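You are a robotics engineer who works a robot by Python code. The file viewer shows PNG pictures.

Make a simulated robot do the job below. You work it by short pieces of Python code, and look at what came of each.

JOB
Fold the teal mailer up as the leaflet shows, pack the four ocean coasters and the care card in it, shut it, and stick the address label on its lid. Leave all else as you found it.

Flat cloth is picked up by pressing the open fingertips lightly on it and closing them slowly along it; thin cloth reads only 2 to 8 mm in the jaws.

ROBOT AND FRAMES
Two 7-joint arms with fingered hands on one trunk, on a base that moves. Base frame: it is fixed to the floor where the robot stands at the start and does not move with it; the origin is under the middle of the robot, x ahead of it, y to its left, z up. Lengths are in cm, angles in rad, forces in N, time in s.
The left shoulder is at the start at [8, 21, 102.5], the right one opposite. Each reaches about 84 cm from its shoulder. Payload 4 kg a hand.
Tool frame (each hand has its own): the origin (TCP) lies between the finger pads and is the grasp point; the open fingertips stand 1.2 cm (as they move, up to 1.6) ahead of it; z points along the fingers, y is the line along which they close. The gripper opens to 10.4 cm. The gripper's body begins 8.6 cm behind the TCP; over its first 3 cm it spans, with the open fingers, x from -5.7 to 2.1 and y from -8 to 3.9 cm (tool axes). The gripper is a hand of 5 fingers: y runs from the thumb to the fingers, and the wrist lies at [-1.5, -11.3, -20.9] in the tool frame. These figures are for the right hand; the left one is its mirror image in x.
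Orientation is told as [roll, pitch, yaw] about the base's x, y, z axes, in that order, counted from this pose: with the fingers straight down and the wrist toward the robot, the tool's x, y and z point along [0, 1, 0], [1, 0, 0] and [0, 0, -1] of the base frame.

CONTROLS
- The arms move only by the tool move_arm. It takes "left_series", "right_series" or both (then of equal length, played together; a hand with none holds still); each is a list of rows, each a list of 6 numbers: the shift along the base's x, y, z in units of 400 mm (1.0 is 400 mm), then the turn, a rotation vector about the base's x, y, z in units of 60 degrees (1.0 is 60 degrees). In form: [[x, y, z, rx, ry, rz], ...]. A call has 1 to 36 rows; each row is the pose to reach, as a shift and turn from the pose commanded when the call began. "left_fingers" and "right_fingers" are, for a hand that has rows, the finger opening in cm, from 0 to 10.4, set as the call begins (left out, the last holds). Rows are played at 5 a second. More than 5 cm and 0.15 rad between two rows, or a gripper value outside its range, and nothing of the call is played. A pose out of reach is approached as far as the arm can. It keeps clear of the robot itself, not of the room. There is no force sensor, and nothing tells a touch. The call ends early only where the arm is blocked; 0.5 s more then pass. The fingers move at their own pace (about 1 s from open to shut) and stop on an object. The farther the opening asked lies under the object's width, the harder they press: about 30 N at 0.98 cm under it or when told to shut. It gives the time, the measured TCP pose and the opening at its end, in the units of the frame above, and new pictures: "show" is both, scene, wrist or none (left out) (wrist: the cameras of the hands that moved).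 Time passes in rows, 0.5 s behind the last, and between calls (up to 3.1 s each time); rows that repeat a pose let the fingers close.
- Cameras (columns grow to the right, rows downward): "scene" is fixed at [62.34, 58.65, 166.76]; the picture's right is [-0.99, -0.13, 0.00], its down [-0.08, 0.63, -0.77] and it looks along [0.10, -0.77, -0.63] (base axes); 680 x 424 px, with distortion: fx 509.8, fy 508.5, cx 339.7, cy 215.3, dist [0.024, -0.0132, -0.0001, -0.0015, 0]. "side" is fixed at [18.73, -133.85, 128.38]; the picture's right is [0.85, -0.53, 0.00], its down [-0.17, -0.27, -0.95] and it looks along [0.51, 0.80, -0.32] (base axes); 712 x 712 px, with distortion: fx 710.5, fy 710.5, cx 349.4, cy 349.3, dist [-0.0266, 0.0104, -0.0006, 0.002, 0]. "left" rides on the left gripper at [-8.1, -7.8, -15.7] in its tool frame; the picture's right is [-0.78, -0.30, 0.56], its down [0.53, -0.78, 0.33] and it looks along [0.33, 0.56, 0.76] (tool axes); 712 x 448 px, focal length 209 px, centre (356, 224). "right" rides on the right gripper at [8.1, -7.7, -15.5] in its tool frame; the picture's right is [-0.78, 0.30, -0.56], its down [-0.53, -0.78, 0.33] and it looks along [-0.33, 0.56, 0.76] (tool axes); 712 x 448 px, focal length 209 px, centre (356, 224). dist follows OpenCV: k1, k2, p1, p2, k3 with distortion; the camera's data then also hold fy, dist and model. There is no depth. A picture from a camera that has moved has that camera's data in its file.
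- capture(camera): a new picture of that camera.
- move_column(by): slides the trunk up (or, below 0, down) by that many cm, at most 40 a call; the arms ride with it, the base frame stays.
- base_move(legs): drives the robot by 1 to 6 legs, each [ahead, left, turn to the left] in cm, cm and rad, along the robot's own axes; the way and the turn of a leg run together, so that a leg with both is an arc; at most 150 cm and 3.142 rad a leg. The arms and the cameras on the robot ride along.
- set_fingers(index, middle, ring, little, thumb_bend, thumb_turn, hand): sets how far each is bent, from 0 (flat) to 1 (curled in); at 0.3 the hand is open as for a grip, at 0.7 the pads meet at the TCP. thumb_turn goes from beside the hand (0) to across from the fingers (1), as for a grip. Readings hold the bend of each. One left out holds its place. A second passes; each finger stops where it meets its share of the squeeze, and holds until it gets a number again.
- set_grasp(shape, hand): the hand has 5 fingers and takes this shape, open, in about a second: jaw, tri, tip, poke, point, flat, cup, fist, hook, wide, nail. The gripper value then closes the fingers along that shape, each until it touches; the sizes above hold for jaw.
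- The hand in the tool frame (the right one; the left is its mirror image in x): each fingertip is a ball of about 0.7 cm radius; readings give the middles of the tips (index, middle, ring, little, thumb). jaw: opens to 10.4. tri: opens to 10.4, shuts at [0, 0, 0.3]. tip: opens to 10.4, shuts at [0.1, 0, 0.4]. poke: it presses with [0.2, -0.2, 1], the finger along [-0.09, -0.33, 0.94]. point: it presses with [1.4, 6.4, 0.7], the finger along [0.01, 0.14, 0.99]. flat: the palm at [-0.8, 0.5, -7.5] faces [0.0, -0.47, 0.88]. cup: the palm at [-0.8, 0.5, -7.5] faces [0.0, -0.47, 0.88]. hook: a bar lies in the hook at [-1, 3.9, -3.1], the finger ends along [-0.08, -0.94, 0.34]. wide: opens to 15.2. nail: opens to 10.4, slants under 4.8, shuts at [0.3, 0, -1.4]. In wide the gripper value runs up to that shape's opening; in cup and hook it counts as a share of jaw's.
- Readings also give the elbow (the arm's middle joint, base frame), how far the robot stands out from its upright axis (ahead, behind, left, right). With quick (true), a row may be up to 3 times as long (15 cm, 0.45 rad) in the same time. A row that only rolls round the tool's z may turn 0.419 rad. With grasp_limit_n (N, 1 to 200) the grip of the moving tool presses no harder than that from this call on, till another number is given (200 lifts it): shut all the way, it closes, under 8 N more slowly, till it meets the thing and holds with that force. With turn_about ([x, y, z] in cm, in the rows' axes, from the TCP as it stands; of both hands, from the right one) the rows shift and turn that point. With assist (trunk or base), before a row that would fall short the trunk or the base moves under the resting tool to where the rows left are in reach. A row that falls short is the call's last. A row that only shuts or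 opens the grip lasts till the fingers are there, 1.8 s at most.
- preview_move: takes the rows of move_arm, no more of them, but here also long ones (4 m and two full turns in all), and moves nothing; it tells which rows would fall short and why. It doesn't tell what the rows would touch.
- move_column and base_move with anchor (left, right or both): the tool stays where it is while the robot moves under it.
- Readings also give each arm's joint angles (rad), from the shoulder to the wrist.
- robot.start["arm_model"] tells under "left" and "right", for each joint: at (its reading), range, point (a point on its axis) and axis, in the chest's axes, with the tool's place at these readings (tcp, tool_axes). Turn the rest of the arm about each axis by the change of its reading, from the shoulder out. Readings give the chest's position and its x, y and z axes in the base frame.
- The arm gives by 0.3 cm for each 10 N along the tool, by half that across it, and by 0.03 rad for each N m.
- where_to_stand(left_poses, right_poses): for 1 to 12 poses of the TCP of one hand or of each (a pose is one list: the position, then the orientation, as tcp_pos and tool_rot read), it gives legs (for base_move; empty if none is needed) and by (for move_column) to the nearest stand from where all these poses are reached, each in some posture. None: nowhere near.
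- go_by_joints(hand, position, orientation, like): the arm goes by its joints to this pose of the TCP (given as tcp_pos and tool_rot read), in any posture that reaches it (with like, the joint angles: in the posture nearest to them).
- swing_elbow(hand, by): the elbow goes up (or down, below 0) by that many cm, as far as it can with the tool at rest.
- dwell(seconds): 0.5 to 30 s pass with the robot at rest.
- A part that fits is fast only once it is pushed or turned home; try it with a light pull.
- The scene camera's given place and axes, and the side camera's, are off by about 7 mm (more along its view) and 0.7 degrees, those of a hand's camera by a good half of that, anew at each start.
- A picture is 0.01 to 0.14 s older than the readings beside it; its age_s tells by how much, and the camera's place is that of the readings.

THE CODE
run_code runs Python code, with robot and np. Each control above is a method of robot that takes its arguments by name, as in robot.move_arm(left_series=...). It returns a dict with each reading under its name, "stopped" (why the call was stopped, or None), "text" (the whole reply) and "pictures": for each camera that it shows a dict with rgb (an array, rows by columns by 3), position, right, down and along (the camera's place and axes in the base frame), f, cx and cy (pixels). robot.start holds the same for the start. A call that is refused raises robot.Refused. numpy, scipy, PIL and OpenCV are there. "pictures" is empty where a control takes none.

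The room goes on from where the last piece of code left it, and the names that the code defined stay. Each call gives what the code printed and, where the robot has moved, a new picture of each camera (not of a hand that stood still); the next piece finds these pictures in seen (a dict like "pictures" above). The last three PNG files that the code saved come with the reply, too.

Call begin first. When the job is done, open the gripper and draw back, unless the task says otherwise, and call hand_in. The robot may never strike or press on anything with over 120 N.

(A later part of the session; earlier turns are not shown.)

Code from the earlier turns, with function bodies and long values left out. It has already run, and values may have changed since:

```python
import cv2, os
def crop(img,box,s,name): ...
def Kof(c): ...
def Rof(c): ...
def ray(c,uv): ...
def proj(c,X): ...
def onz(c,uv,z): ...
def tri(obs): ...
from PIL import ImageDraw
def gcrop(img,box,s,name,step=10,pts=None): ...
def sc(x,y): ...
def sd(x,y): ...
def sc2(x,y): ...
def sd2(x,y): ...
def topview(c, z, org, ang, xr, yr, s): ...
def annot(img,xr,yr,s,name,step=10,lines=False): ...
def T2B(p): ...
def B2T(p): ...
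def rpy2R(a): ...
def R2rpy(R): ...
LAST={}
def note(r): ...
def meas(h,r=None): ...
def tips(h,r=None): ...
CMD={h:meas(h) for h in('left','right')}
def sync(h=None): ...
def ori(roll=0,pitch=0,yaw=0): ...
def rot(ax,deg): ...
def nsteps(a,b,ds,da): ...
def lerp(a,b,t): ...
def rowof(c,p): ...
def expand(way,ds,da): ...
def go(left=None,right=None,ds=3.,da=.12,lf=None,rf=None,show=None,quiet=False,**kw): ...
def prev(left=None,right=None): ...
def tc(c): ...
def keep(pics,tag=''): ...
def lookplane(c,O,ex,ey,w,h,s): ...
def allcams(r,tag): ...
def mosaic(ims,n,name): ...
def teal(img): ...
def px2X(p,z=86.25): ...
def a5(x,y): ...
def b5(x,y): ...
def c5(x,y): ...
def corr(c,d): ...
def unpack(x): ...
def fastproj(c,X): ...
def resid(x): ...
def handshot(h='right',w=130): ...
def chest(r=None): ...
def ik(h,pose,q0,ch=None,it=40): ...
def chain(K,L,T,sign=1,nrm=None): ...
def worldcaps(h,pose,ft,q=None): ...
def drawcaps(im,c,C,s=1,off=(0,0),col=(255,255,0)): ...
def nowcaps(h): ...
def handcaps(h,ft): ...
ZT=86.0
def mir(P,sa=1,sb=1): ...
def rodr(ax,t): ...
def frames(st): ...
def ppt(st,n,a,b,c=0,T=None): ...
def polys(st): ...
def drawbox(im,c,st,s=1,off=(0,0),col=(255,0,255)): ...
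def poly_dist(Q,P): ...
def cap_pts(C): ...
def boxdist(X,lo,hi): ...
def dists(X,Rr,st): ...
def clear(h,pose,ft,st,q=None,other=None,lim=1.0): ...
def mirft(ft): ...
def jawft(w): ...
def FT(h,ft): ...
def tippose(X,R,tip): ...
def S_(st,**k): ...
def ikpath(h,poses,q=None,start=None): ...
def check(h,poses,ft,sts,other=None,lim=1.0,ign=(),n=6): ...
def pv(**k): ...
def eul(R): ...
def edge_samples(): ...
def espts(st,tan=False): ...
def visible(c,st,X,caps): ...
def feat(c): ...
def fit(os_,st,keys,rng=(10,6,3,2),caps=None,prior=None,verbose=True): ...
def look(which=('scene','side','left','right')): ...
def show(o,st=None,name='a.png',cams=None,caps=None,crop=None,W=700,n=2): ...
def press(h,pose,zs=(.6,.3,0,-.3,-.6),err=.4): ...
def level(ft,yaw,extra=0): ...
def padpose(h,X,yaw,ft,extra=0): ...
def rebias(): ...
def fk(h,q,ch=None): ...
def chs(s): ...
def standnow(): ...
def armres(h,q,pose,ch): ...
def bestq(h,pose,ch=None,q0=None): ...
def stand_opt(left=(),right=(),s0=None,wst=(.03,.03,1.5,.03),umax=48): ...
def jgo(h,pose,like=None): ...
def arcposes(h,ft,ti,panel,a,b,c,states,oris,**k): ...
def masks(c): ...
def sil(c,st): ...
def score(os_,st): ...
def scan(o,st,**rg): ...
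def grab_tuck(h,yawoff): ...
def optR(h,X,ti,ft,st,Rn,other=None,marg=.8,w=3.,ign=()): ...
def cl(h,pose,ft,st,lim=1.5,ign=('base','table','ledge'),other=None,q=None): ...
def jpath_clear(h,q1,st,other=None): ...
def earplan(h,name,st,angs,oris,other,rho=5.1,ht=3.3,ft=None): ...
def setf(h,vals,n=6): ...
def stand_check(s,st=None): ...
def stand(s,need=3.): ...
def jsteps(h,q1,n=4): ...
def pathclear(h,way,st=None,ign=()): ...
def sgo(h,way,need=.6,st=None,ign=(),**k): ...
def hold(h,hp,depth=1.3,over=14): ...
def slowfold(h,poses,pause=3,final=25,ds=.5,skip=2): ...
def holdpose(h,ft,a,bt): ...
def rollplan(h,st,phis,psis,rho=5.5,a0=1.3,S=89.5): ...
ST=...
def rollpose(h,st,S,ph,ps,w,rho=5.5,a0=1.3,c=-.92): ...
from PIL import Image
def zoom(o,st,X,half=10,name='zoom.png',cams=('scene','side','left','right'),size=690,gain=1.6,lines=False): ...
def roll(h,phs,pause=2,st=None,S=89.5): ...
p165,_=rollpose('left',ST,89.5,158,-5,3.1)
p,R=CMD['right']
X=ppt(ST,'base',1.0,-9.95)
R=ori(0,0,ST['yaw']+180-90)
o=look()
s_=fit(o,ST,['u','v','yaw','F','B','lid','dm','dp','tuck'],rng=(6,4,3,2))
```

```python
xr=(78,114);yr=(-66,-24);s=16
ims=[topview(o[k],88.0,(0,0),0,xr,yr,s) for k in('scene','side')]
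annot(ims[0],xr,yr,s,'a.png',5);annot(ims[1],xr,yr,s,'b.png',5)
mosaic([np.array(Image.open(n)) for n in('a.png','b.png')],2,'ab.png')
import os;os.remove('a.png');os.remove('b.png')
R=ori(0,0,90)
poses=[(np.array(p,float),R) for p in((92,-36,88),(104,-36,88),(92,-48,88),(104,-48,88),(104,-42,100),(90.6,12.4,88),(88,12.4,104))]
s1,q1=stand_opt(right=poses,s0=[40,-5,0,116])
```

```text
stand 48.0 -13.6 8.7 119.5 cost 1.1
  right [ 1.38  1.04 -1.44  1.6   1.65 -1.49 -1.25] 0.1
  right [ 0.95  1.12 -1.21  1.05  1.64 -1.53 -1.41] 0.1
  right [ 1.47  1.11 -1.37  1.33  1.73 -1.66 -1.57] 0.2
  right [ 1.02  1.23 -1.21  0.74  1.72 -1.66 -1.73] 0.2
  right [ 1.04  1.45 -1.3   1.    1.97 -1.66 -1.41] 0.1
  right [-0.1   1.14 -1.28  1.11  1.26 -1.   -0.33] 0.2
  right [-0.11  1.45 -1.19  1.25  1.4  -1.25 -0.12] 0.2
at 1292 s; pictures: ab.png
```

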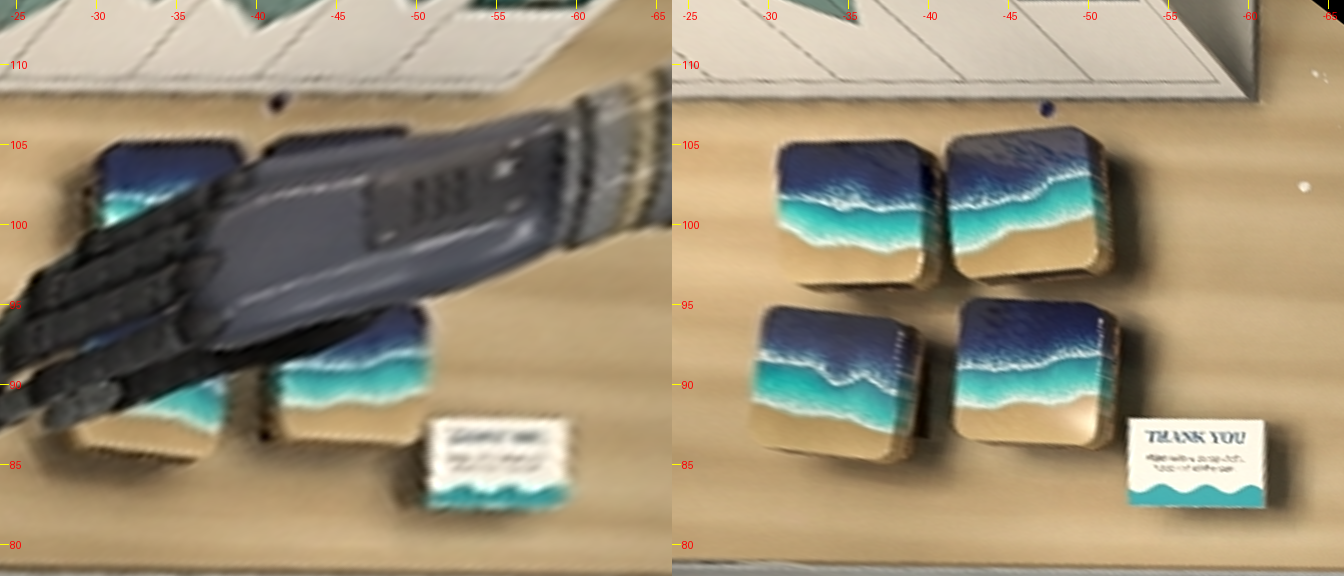

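```python
s0=standnow();print(s0,CMD['left'][0],CMD['right'][0])
def rel(ahead,left,z,s=None):
    s=standnow() if s is None else s;c,n=np.cos(s[2]),np.sin(s[2]);return np.array([s[0]+c*ahead-n*left,s[1]+n*ahead+c*left,z])
sgo('left',[(rel(30,34,108),ori(0,0,-45))])
sgo('right',[(rel(40,-22,108),ori(0,0,80))])
stand([46,-13,np.radians(8),119])
for h in('left','right'):print(h,meas(h)[0],eul(meas(h)[1]),LAST[h+'_joint angles'])
```

```text
[ 30.93  14.63   0.17 116.38] [ 82.72  36.21 103.6 ] [ 80.4   -9.34 100.9 ]
sweep (15.6, 'right', 'p3', 'leaf')
stand now [ 46.04 -12.92] 8.1 118.8
left [ 71.08  24.99 110.78] [  0.   0. -47.] [1.77, 1.489, -0.967, 1.909, 2.154, -1.672, -0.641]
right [ 88.54 -29.33 110.77] [ 0.  0. 79.] [1.264, 1.653, -1.136, 1.784, 2.133, -1.447, -0.599]
at 1301 s; pictures: scene, right, left, side
```

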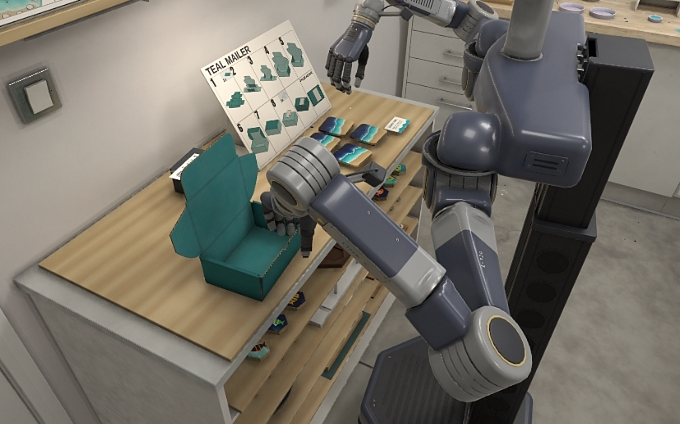

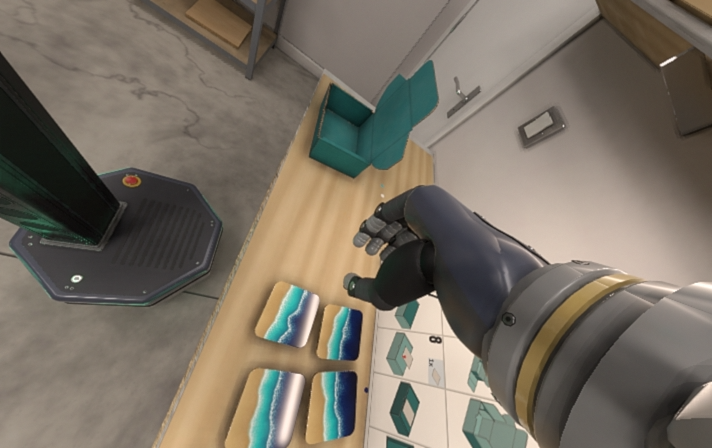

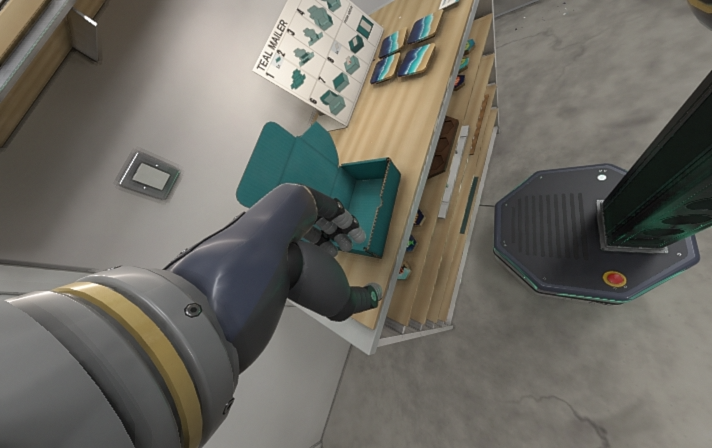

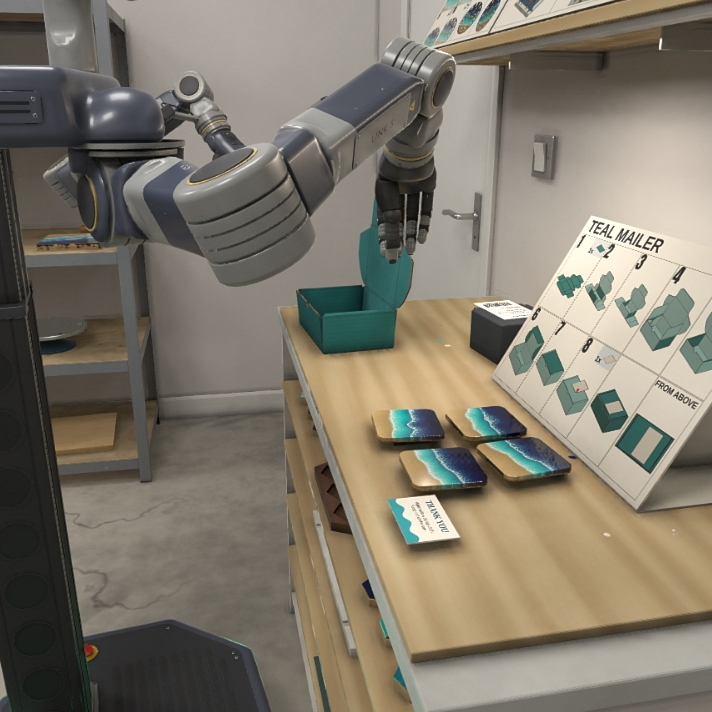

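```python
VW=[]
for p,Rr_ in(((97,-38,103),ori(0,0,80)),((98,-45,97),ori(0,10,90)),((90,-52,97),ori(0,0,70)),((92,-33,97),ori(0,0,85))):
    sgo('right',[(np.array(p,float),Rr_)]);note(robot.dwell(seconds=.6));VW.append(look(('right','side','scene')))
xr=(80,110);yr=(-64,-26);s=18
ims=[]
for v in VW:
    annot(topview(v['right'],88.0,(0,0),0,xr,yr,s),xr,yr,s,'a.png',5,lines=True);ims.append(np.array(Image.open('a.png')))
os.remove('a.png');mosaic(ims,2,'ab.png')
```

```text
at 1310 s; pictures: scene, right, side, ab.png
```

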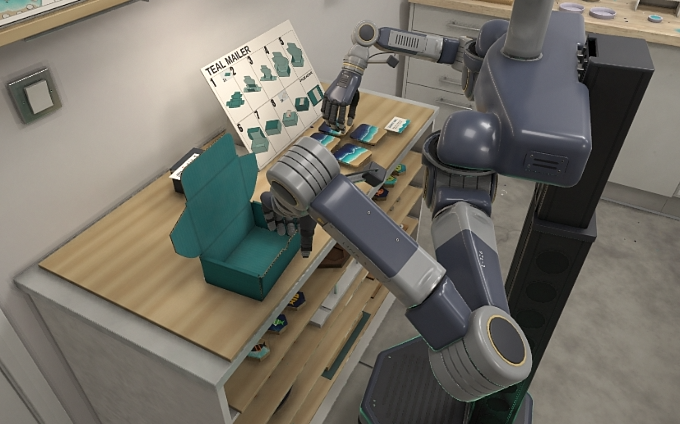

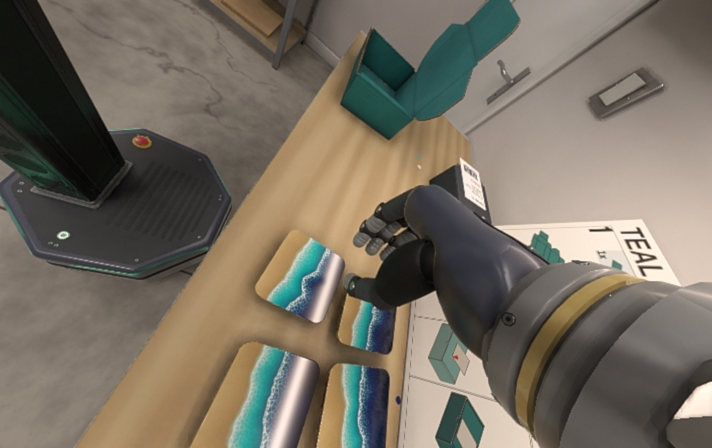

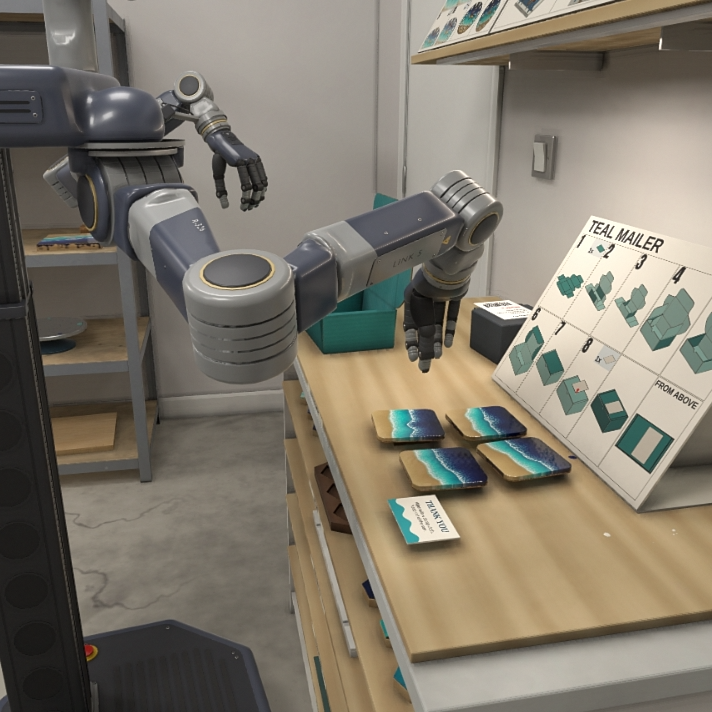

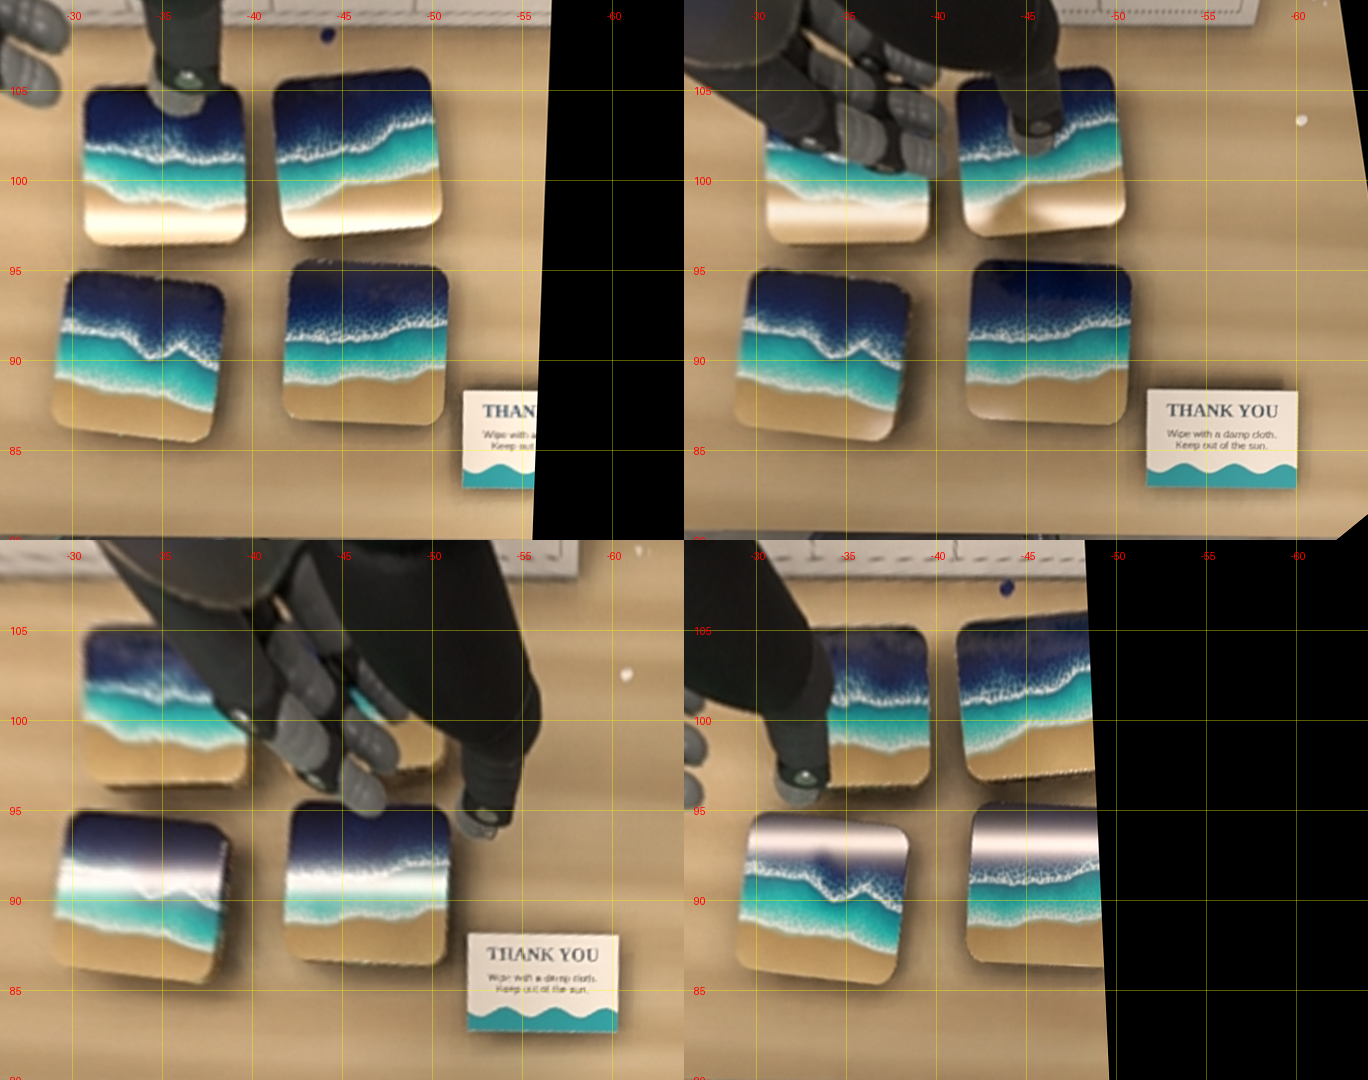

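```python
CO={'A':(90.2,-33.7,-7),'B':(90.95,-46.35,-2),'C':(100.8,-35.15,0),'D':(101.5,-45.85,5.5)}
def ncc(a,b):
    a=a.astype(float);b=b.astype(float);a=cv2.GaussianBlur(a,(0,0),2)-cv2.GaussianBlur(a,(0,0),10);b=cv2.GaussianBlur(b,(0,0),2)-cv2.GaussianBlur(b,(0,0),10)
    return (a*b).sum()/np.sqrt((a*a).sum()*(b*b).sum())
zs=np.arange(87,89,.1)
for nm,(uu,vv,hw,hh) in {'A':(90.2,-33.7,3.5,3),'B':(91,-46,2.5,3),'card':(85.5,-56,4,2.5)}.items():
    for i,j in((0,1),(1,3),(1,2),(0,'s'),(1,'s')):
        c1=VW[i]['right'];c2=VW[j]['right'] if j!='s' else VW[0]['side']
        sc_=[ncc(topview(c1,z,(uu,vv),0,(-hh,hh),(-hw,hw),15),topview(c2,z,(uu,vv),0,(-hh,hh),(-hw,hw),15)) for z in zs]
        print(nm,i,j,round(zs[np.nanargmax(sc_)],1) if np.isfinite(sc_).any() else None,np.round(np.max(sc_),2))
o=VW[0]
gcrop(o['side']['rgb'],(360,395,590,560),6,'a.png')
```

```text
A 0 1 88.1 0.97
A 1 3 87.6 0.69
A 1 2 88.0 0.65
A 0 s 88.0 0.82
A 1 s 87.9 0.82
B 0 1 87.9 0.96
B 1 3 87.2 0.69
B 1 2 87.6 0.6
B 0 s 87.9 0.9
B 1 s 87.8 0.91
card 0 1 87.5 0.43
code105:4: RuntimeWarning: invalid value encountered in scalar divide
  return (a*b).sum()/np.sqrt((a*a).sum()*(b*b).sum())
card 1 3 None nan
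card 1 2 87.4 0.96
card 0 s 87.5 0.34
card 1 s 87.4 0.82
at 1310 s; pictures: a.png
```

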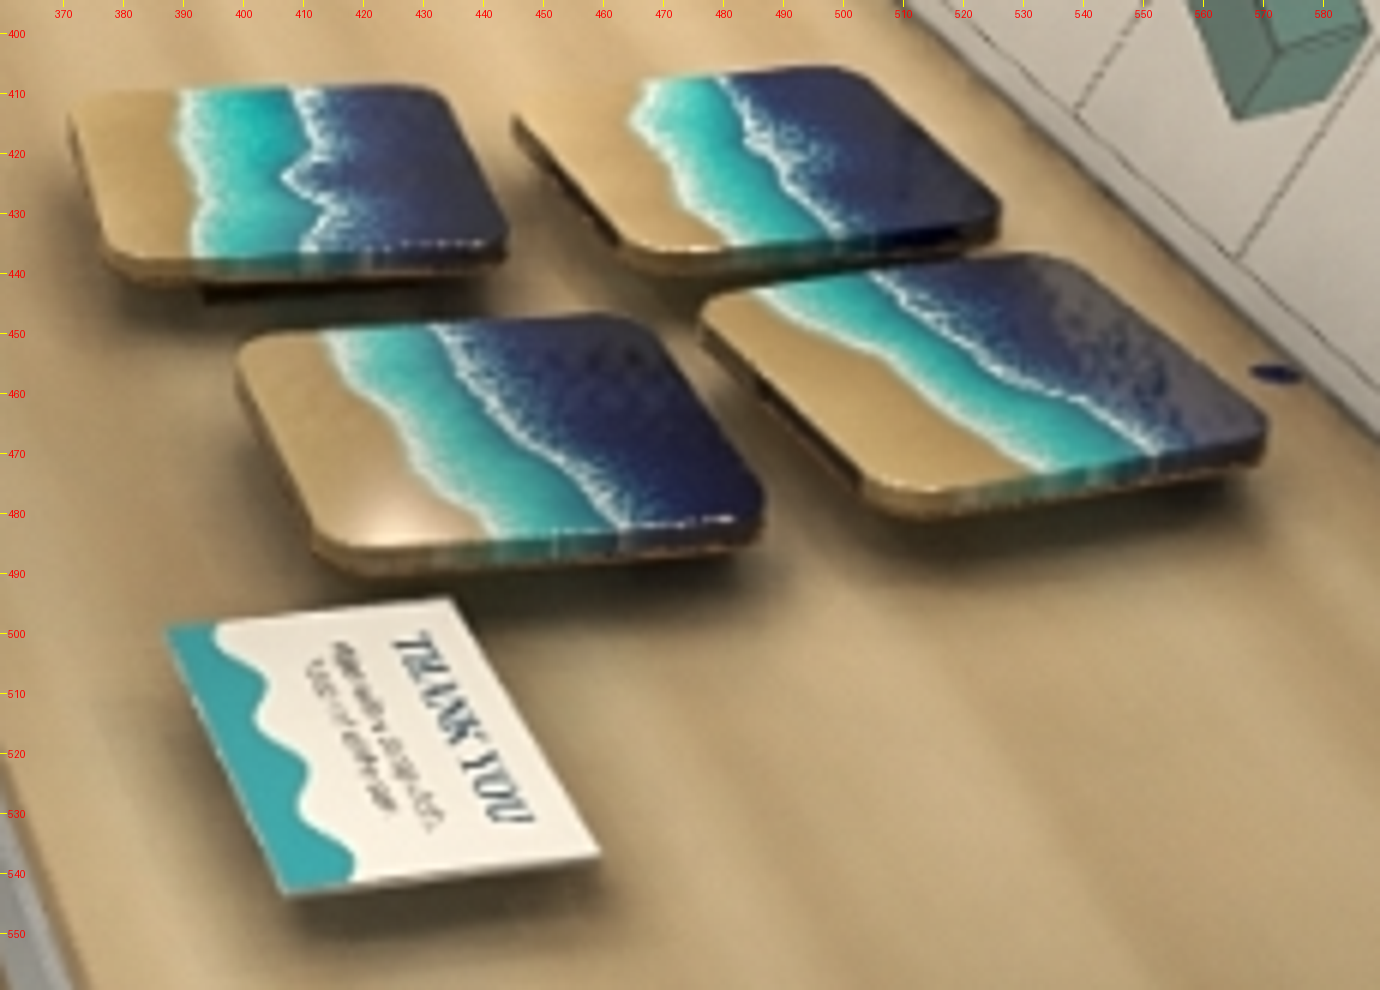

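```python
def cpose(nm,dyaw=90,z=88.0):
    u_,v_,y_=CO[nm];R=ori(0,0,y_+dyaw);return tippose([u_,v_,z],R,[-.15,0,0])
pA=cpose('A')
sgo('right',[(pA[0]+[0,0,5],pA[1])],rf=10.4)
note(robot.dwell(seconds=.5))
go(right=(pA[0]+[0,0,1.6],pA[1]),ds=1)
print(LAST['right_fingertips'])
o=look(('right','side','scene'))
def markview(o,pts,X,half,cams,name='zoom.png',size=690,gain=1.3):
    ims=[]
    for n in cams:
        c=o[n];uv=fastproj(c,np.array([X]))[0];d=np.linalg.norm(np.array(X)-c['position']);r=max(20,half*c['f']/d)
        im=Image.fromarray(np.clip((np.asarray(c['rgb'])/255.)**(1/gain)*255,0,255).astype('uint8')).transform((size,size),Image.EXTENT,(uv[0]-r+.5,uv[1]-r+.5,uv[0]+r+.5,uv[1]+r+.5),Image.BICUBIC)
        dr=ImageDraw.Draw(im)
        for P in pts:
            q=(fastproj(c,np.array(P,float).reshape(-1,3))-uv+r)*size/(2*r)
            if len(q)==1: dr.ellipse([q[0,0]-3,q[0,1]-3,q[0,0]+3,q[0,1]+3],fill=(255,0,255))
            else: dr.line([tuple(x) for x in q]+[tuple(q[0])],fill=(255,0,255),width=1)
        ims.append(np.array(im))
    mosaic(ims,2,name)
def sq(u_,v_,y_,z,a=4.5,b=4.5):
    c,n=np.cos(np.radians(y_)),np.sin(np.radians(y_));return [[u_+c*x-n*y,v_+n*x+c*y,z] for x,y in((a,b),(a,-b),(-a,-b),(-a,b))]
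markview(o,[sq(*CO['A'],87.95)]+list(tips('right')),[*CO['A'][:2],88],11,('right','side'))
```

```text
right tcp [ 90.09 -33.65  89.78] err [0.04 0.03 0.18] rot err 0.1 w 9.78 q [1.384, 1.211, -1.55, 1.707, 1.768, -1.293, -1.054]
[[0.63, 5.39, 0.45], [-1.15, 5.81, 0.38], [-2.76, 5.9, 0.03], [-4.3, 5.56, -1.81], [-0.02, -5.98, 0.2]]
at 1313 s; pictures: scene, right, side, zoom.png
```

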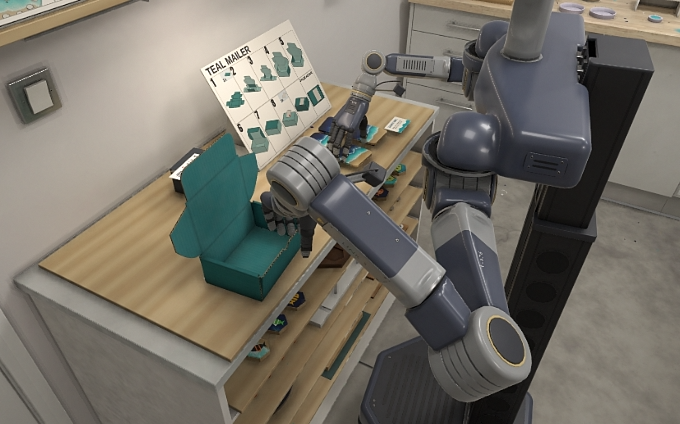

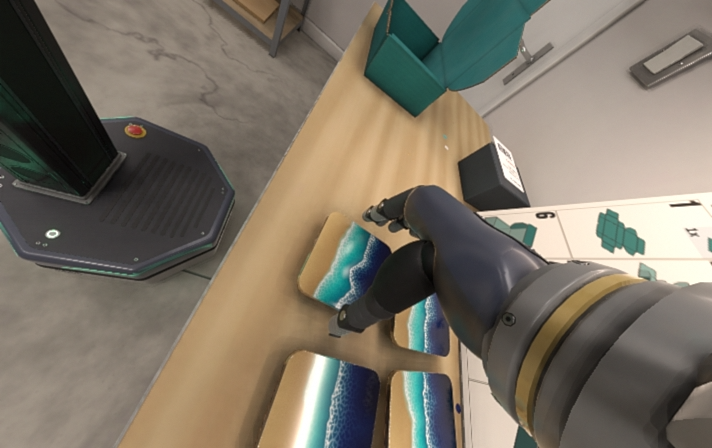

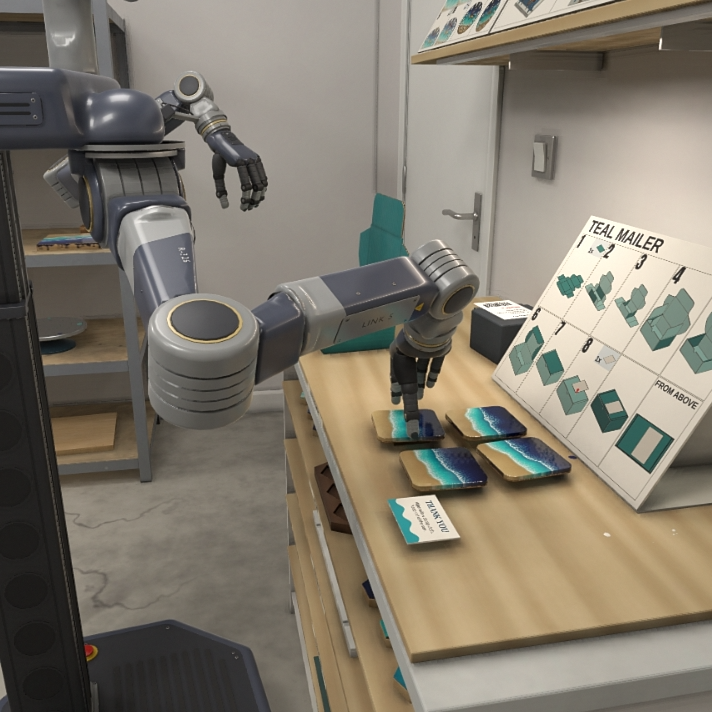

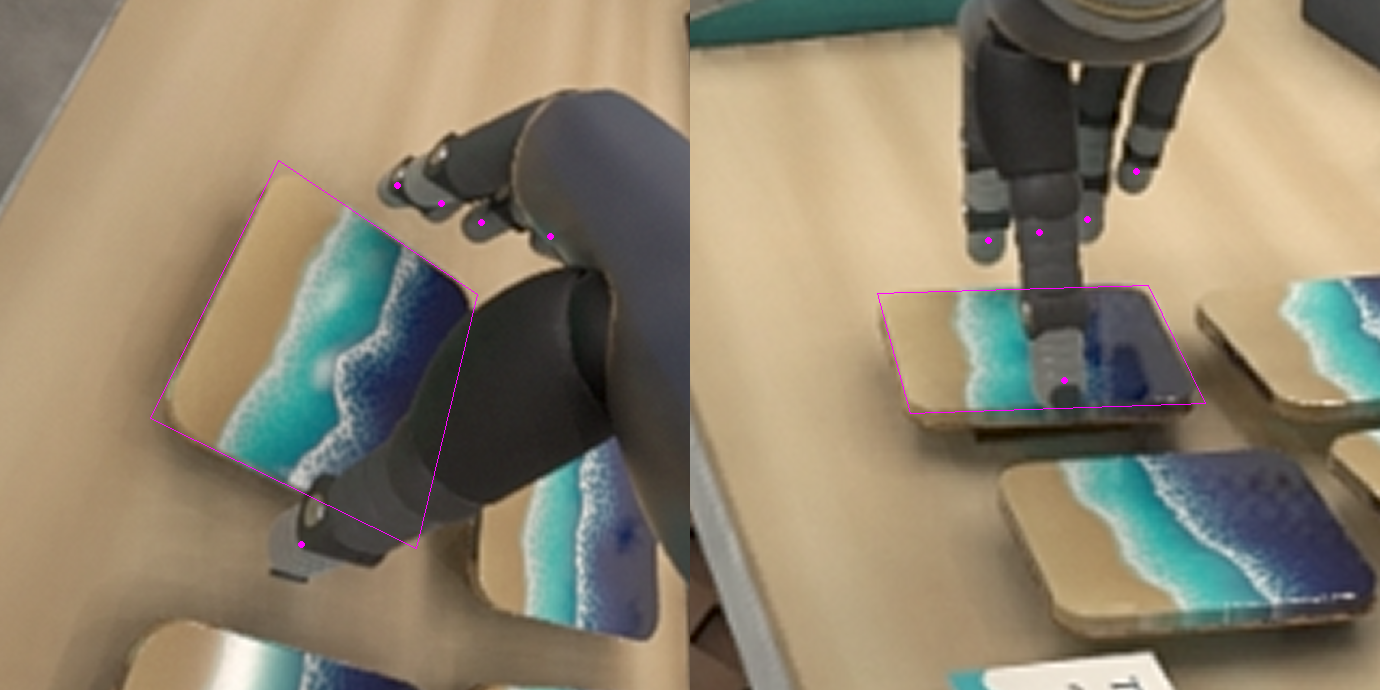

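```python
p=(pA[0]+pA[1]@[0,.22,0]+[0,0,-.1],pA[1])
go(right=p,ds=.4)
go(right=[p]*5,rf=7.5,grasp_limit_n=14)
print(LAST['right_fingertips'],tips('right')[:,2])
go(right=(p[0]+[0,0,2.5],p[1]),ds=.5)
print(LAST['right_fingertips'])
o=look(('right','side','scene'))
markview(o,[sq(*CO['A'],90.45)]+list(tips('right')),[*CO['A'][:2],89],11,('right','side'))
```

```text
right tcp [ 90.02 -33.53  87.98] err [-0.05 -0.07  0.08] rot err 0.1 w 9.78 q [1.382, 1.175, -1.58, 1.691, 1.735, -1.272, -1.077]
right tcp [ 90.04 -33.54  87.99] err [-0.04 -0.08  0.09] rot err 0.1 w 8.45 q [1.382, 1.175, -1.58, 1.691, 1.735, -1.272, -1.075]
[[0.57, 4.78, 0.35], [-1.08, 4.85, 0.46], [-2.8, 4.82, 0.02], [-4.2, 4.46, -1.32], [-0.05, -5.12, 0.3]] [87.64 87.52 87.96 89.3  87.7 ]
right tcp [ 90.09 -33.36  90.39] err [ 0.01  0.1  -0.01] rot err 0.1 w 8.44 q [1.375, 1.22, -1.538, 1.714, 1.773, -1.299, -1.038]
[[0.57, 4.78, 0.35], [-1.08, 4.85, 0.46], [-2.8, 4.82, 0.02], [-4.2, 4.46, -1.32], [-0.05, -5.12, 0.3]]
at 1319 s; pictures: scene, right, side, zoom.png
```

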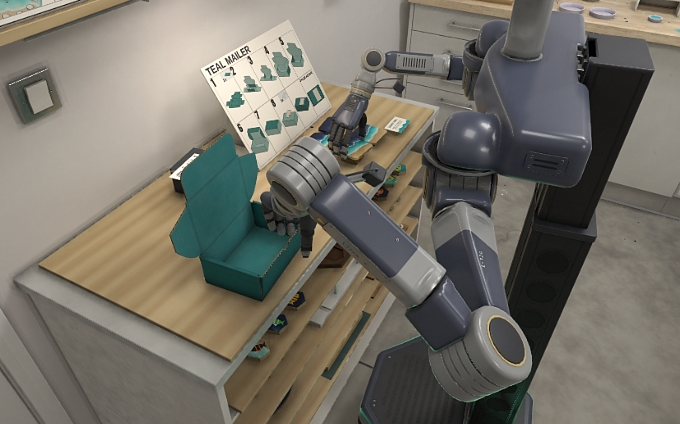

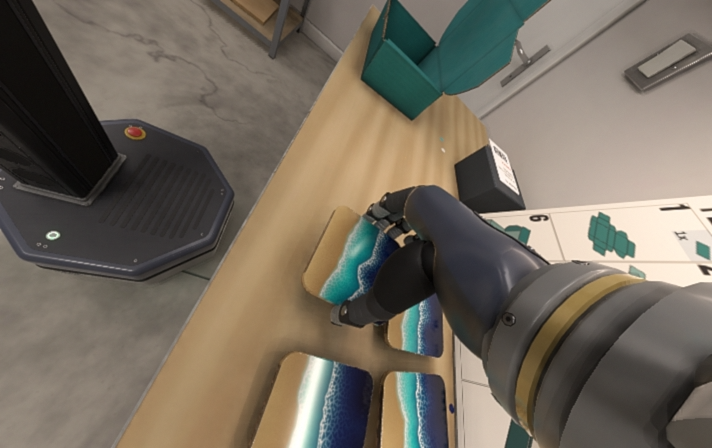

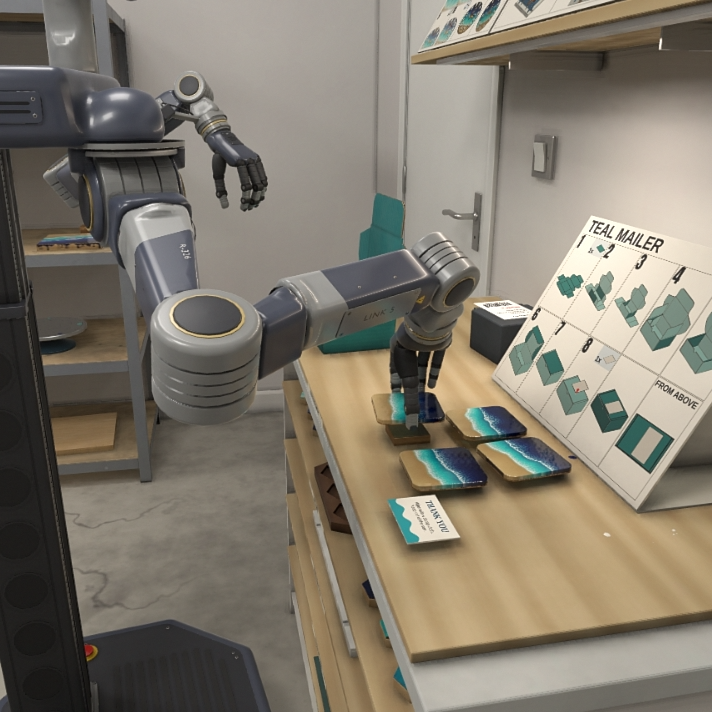

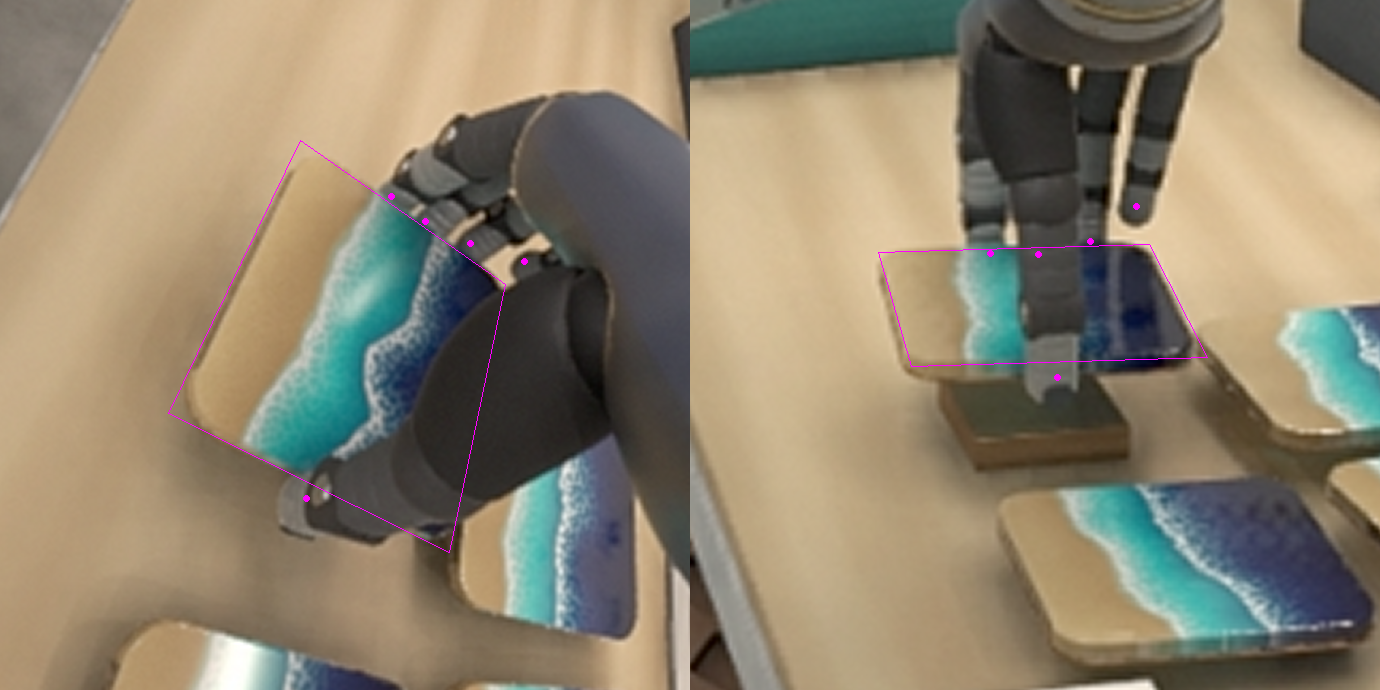

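```python
def boxpose(z,a=-.4,b=0,off=(-.15,-.17,0),dyaw=90):
    X=ppt(ST,'base',a,b);X[2]=z;R=ori(0,0,ST['yaw']+180+dyaw);return tippose(X,R,off)
p=CMD['right']
sgo('right',[(np.r_[p[0][:2],99],p[1]),boxpose(99,a=3,b=16),boxpose(99,a=1.5),boxpose(96)],ds=2.5,da=.08)
note(robot.dwell(seconds=.5))
print(LAST['right_gripper_width'],cl('right',boxpose(87.7),LAST['right_fingertips'],ST,2))
o=look();s_=fit(o,ST,['u','v','yaw','F','B','lid'],rng=(4,3,2))
X=ppt(ST,'base',-.4,0)
markview(o,[sq(X[0],X[1],ST['yaw'],96),sq(X[0],X[1],ST['yaw'],87)],[X[0],X[1],92],14,('scene','side','left','right'))
```

```text
8.45 palm/lid:1.0 p3/B:1.4 p3/lid:1.4 m3/B:1.5 t3/B:1.5 m3/lid:1.7 wrist/lid:1.7 wrist/dp:1.9
u=90.7(0.0) v=12.5(0.0) yaw=-175.7(0.1) F=87.1(0.2) B=87.1(0.5) lid=-2.1(0.7) | med 0.45 n 857
at 1325 s; pictures: scene, right, side, zoom.png
```

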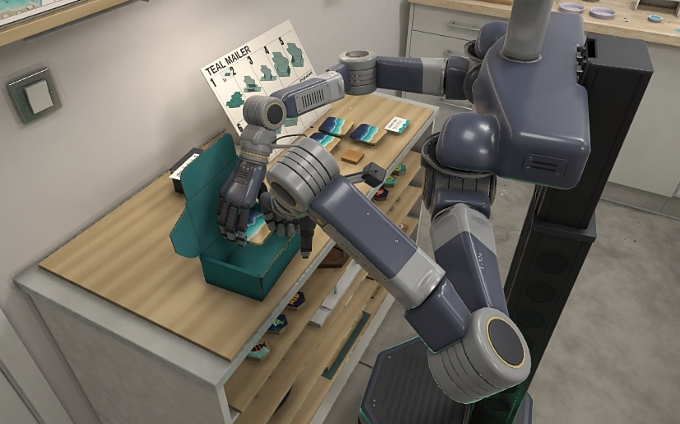

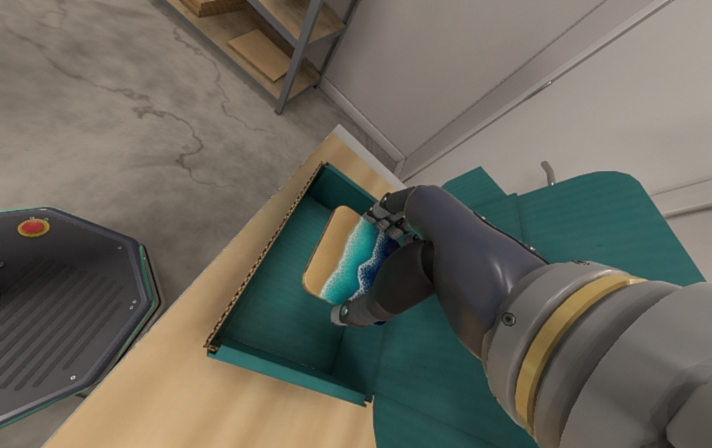

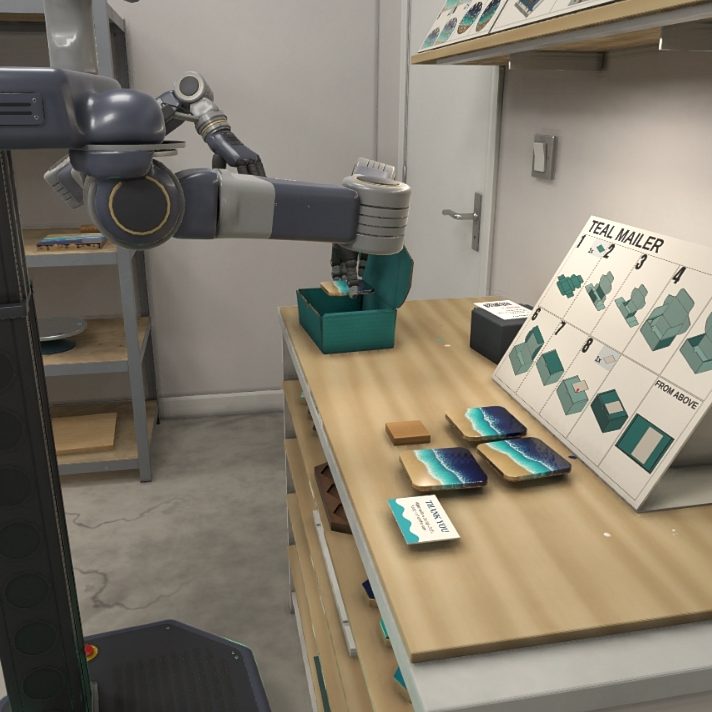

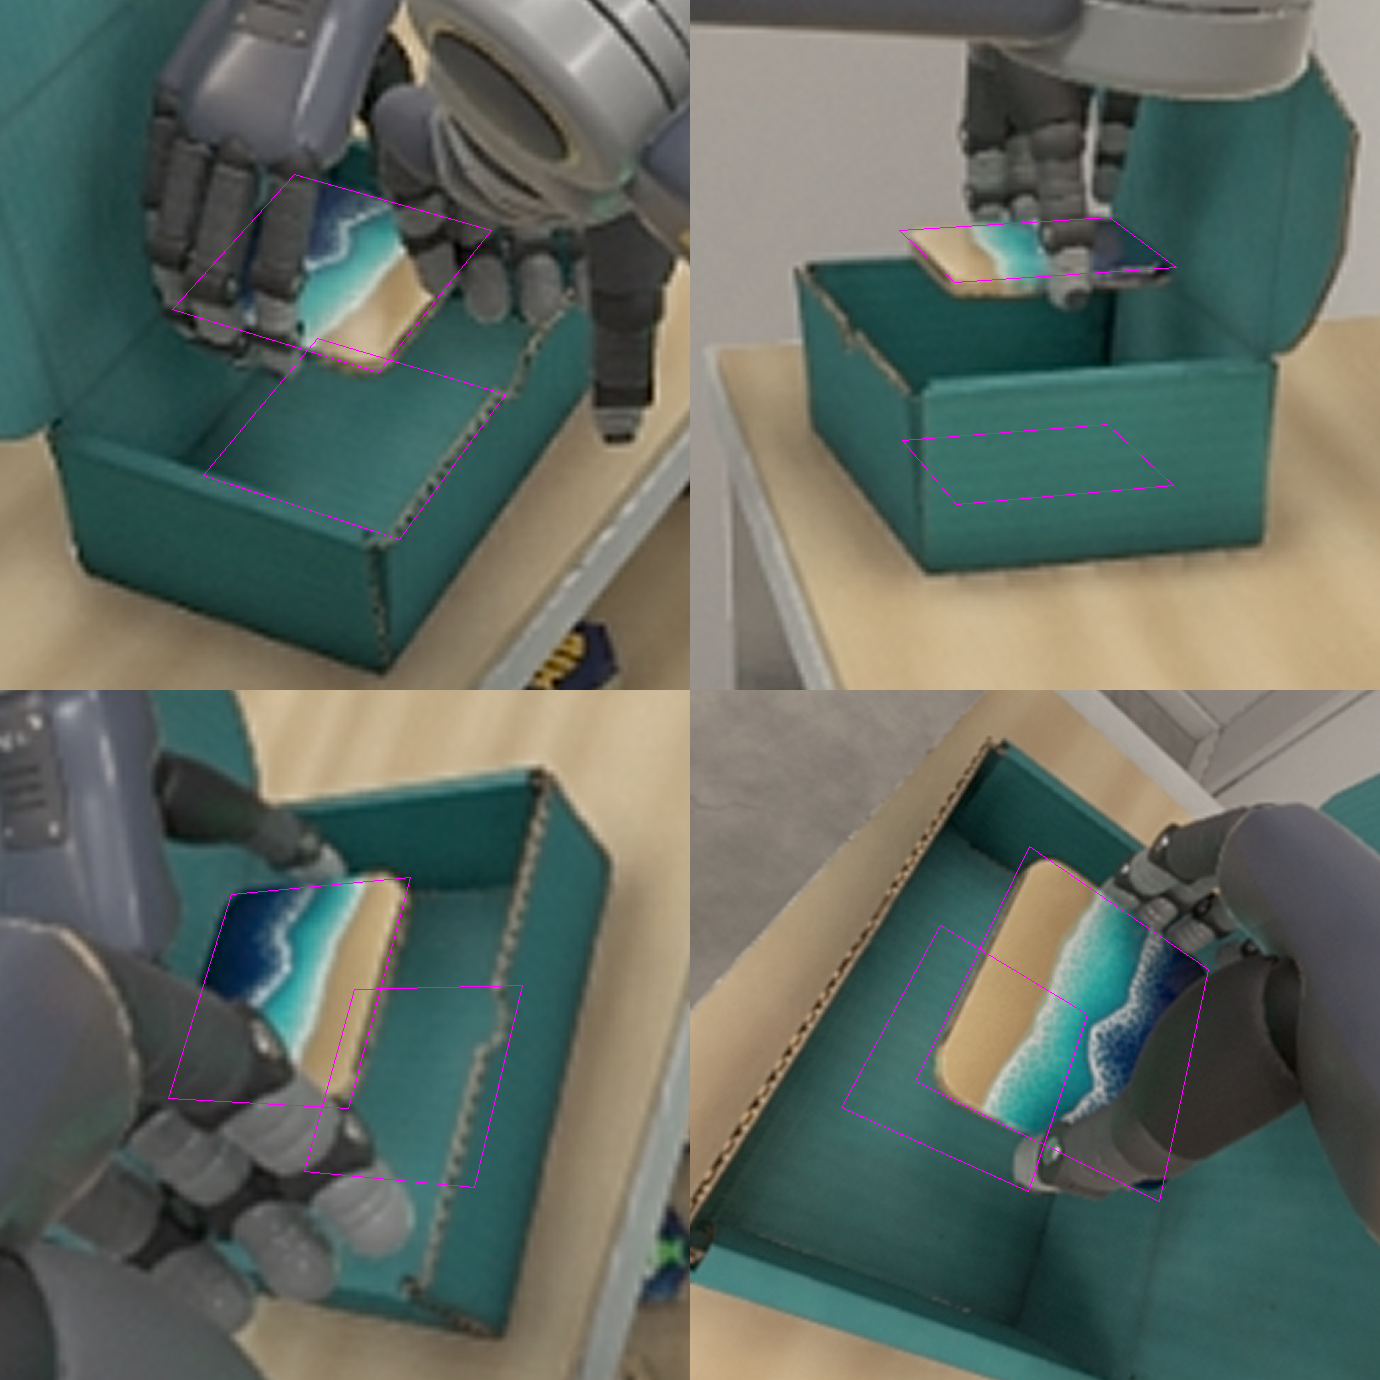

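```python
go(right=boxpose(89),ds=1.2,quiet=True)
for z in (88.2,87.8,87.55):
    go(right=boxpose(z),ds=.4,quiet=True);e=meas('right')[0]-CMD['right'][0];print(z,e,tips('right')[:,2],LAST['right_gripper_width'])
    if e[2]>.2:break
go(right=[boxpose(z+.12)]*2,rf=8.9,quiet=True);print(LAST['right_gripper_width'])
go(right=[boxpose(z+.25)]*3,rf=10.4,quiet=True);print(LAST['right_fingertips'])
go(right=[boxpose(91),boxpose(97)],ds=1.2,quiet=True)
sgo('right',[boxpose(99,a=2),boxpose(100,a=3,b=14)])
o=look();X=ppt(ST,'base',-.4,0)
markview(o,[sq(X[0],X[1],ST['yaw'],87.05)],[X[0],X[1],89],13,('scene','left','right'))
```

```text
88.2 [ 0.06 -0.01  0.  ] [87.85 87.74 88.29 89.52 87.91] 8.44
87.8 [ 0.1   0.05 -0.02] [87.43 87.32 87.87 89.1  87.49] 8.44
87.55 [0.14 0.09 0.19] [87.39 87.3  87.83 89.06 87.43] 8.39
8.74
[[0.6, 5.89, 0.26], [-1.15, 5.94, 0.38], [-2.79, 5.89, -0.01], [-4.29, 5.63, -1.77], [0.04, -6.01, 0.25]]
at 1335 s; pictures: scene, right, side, zoom.png
```

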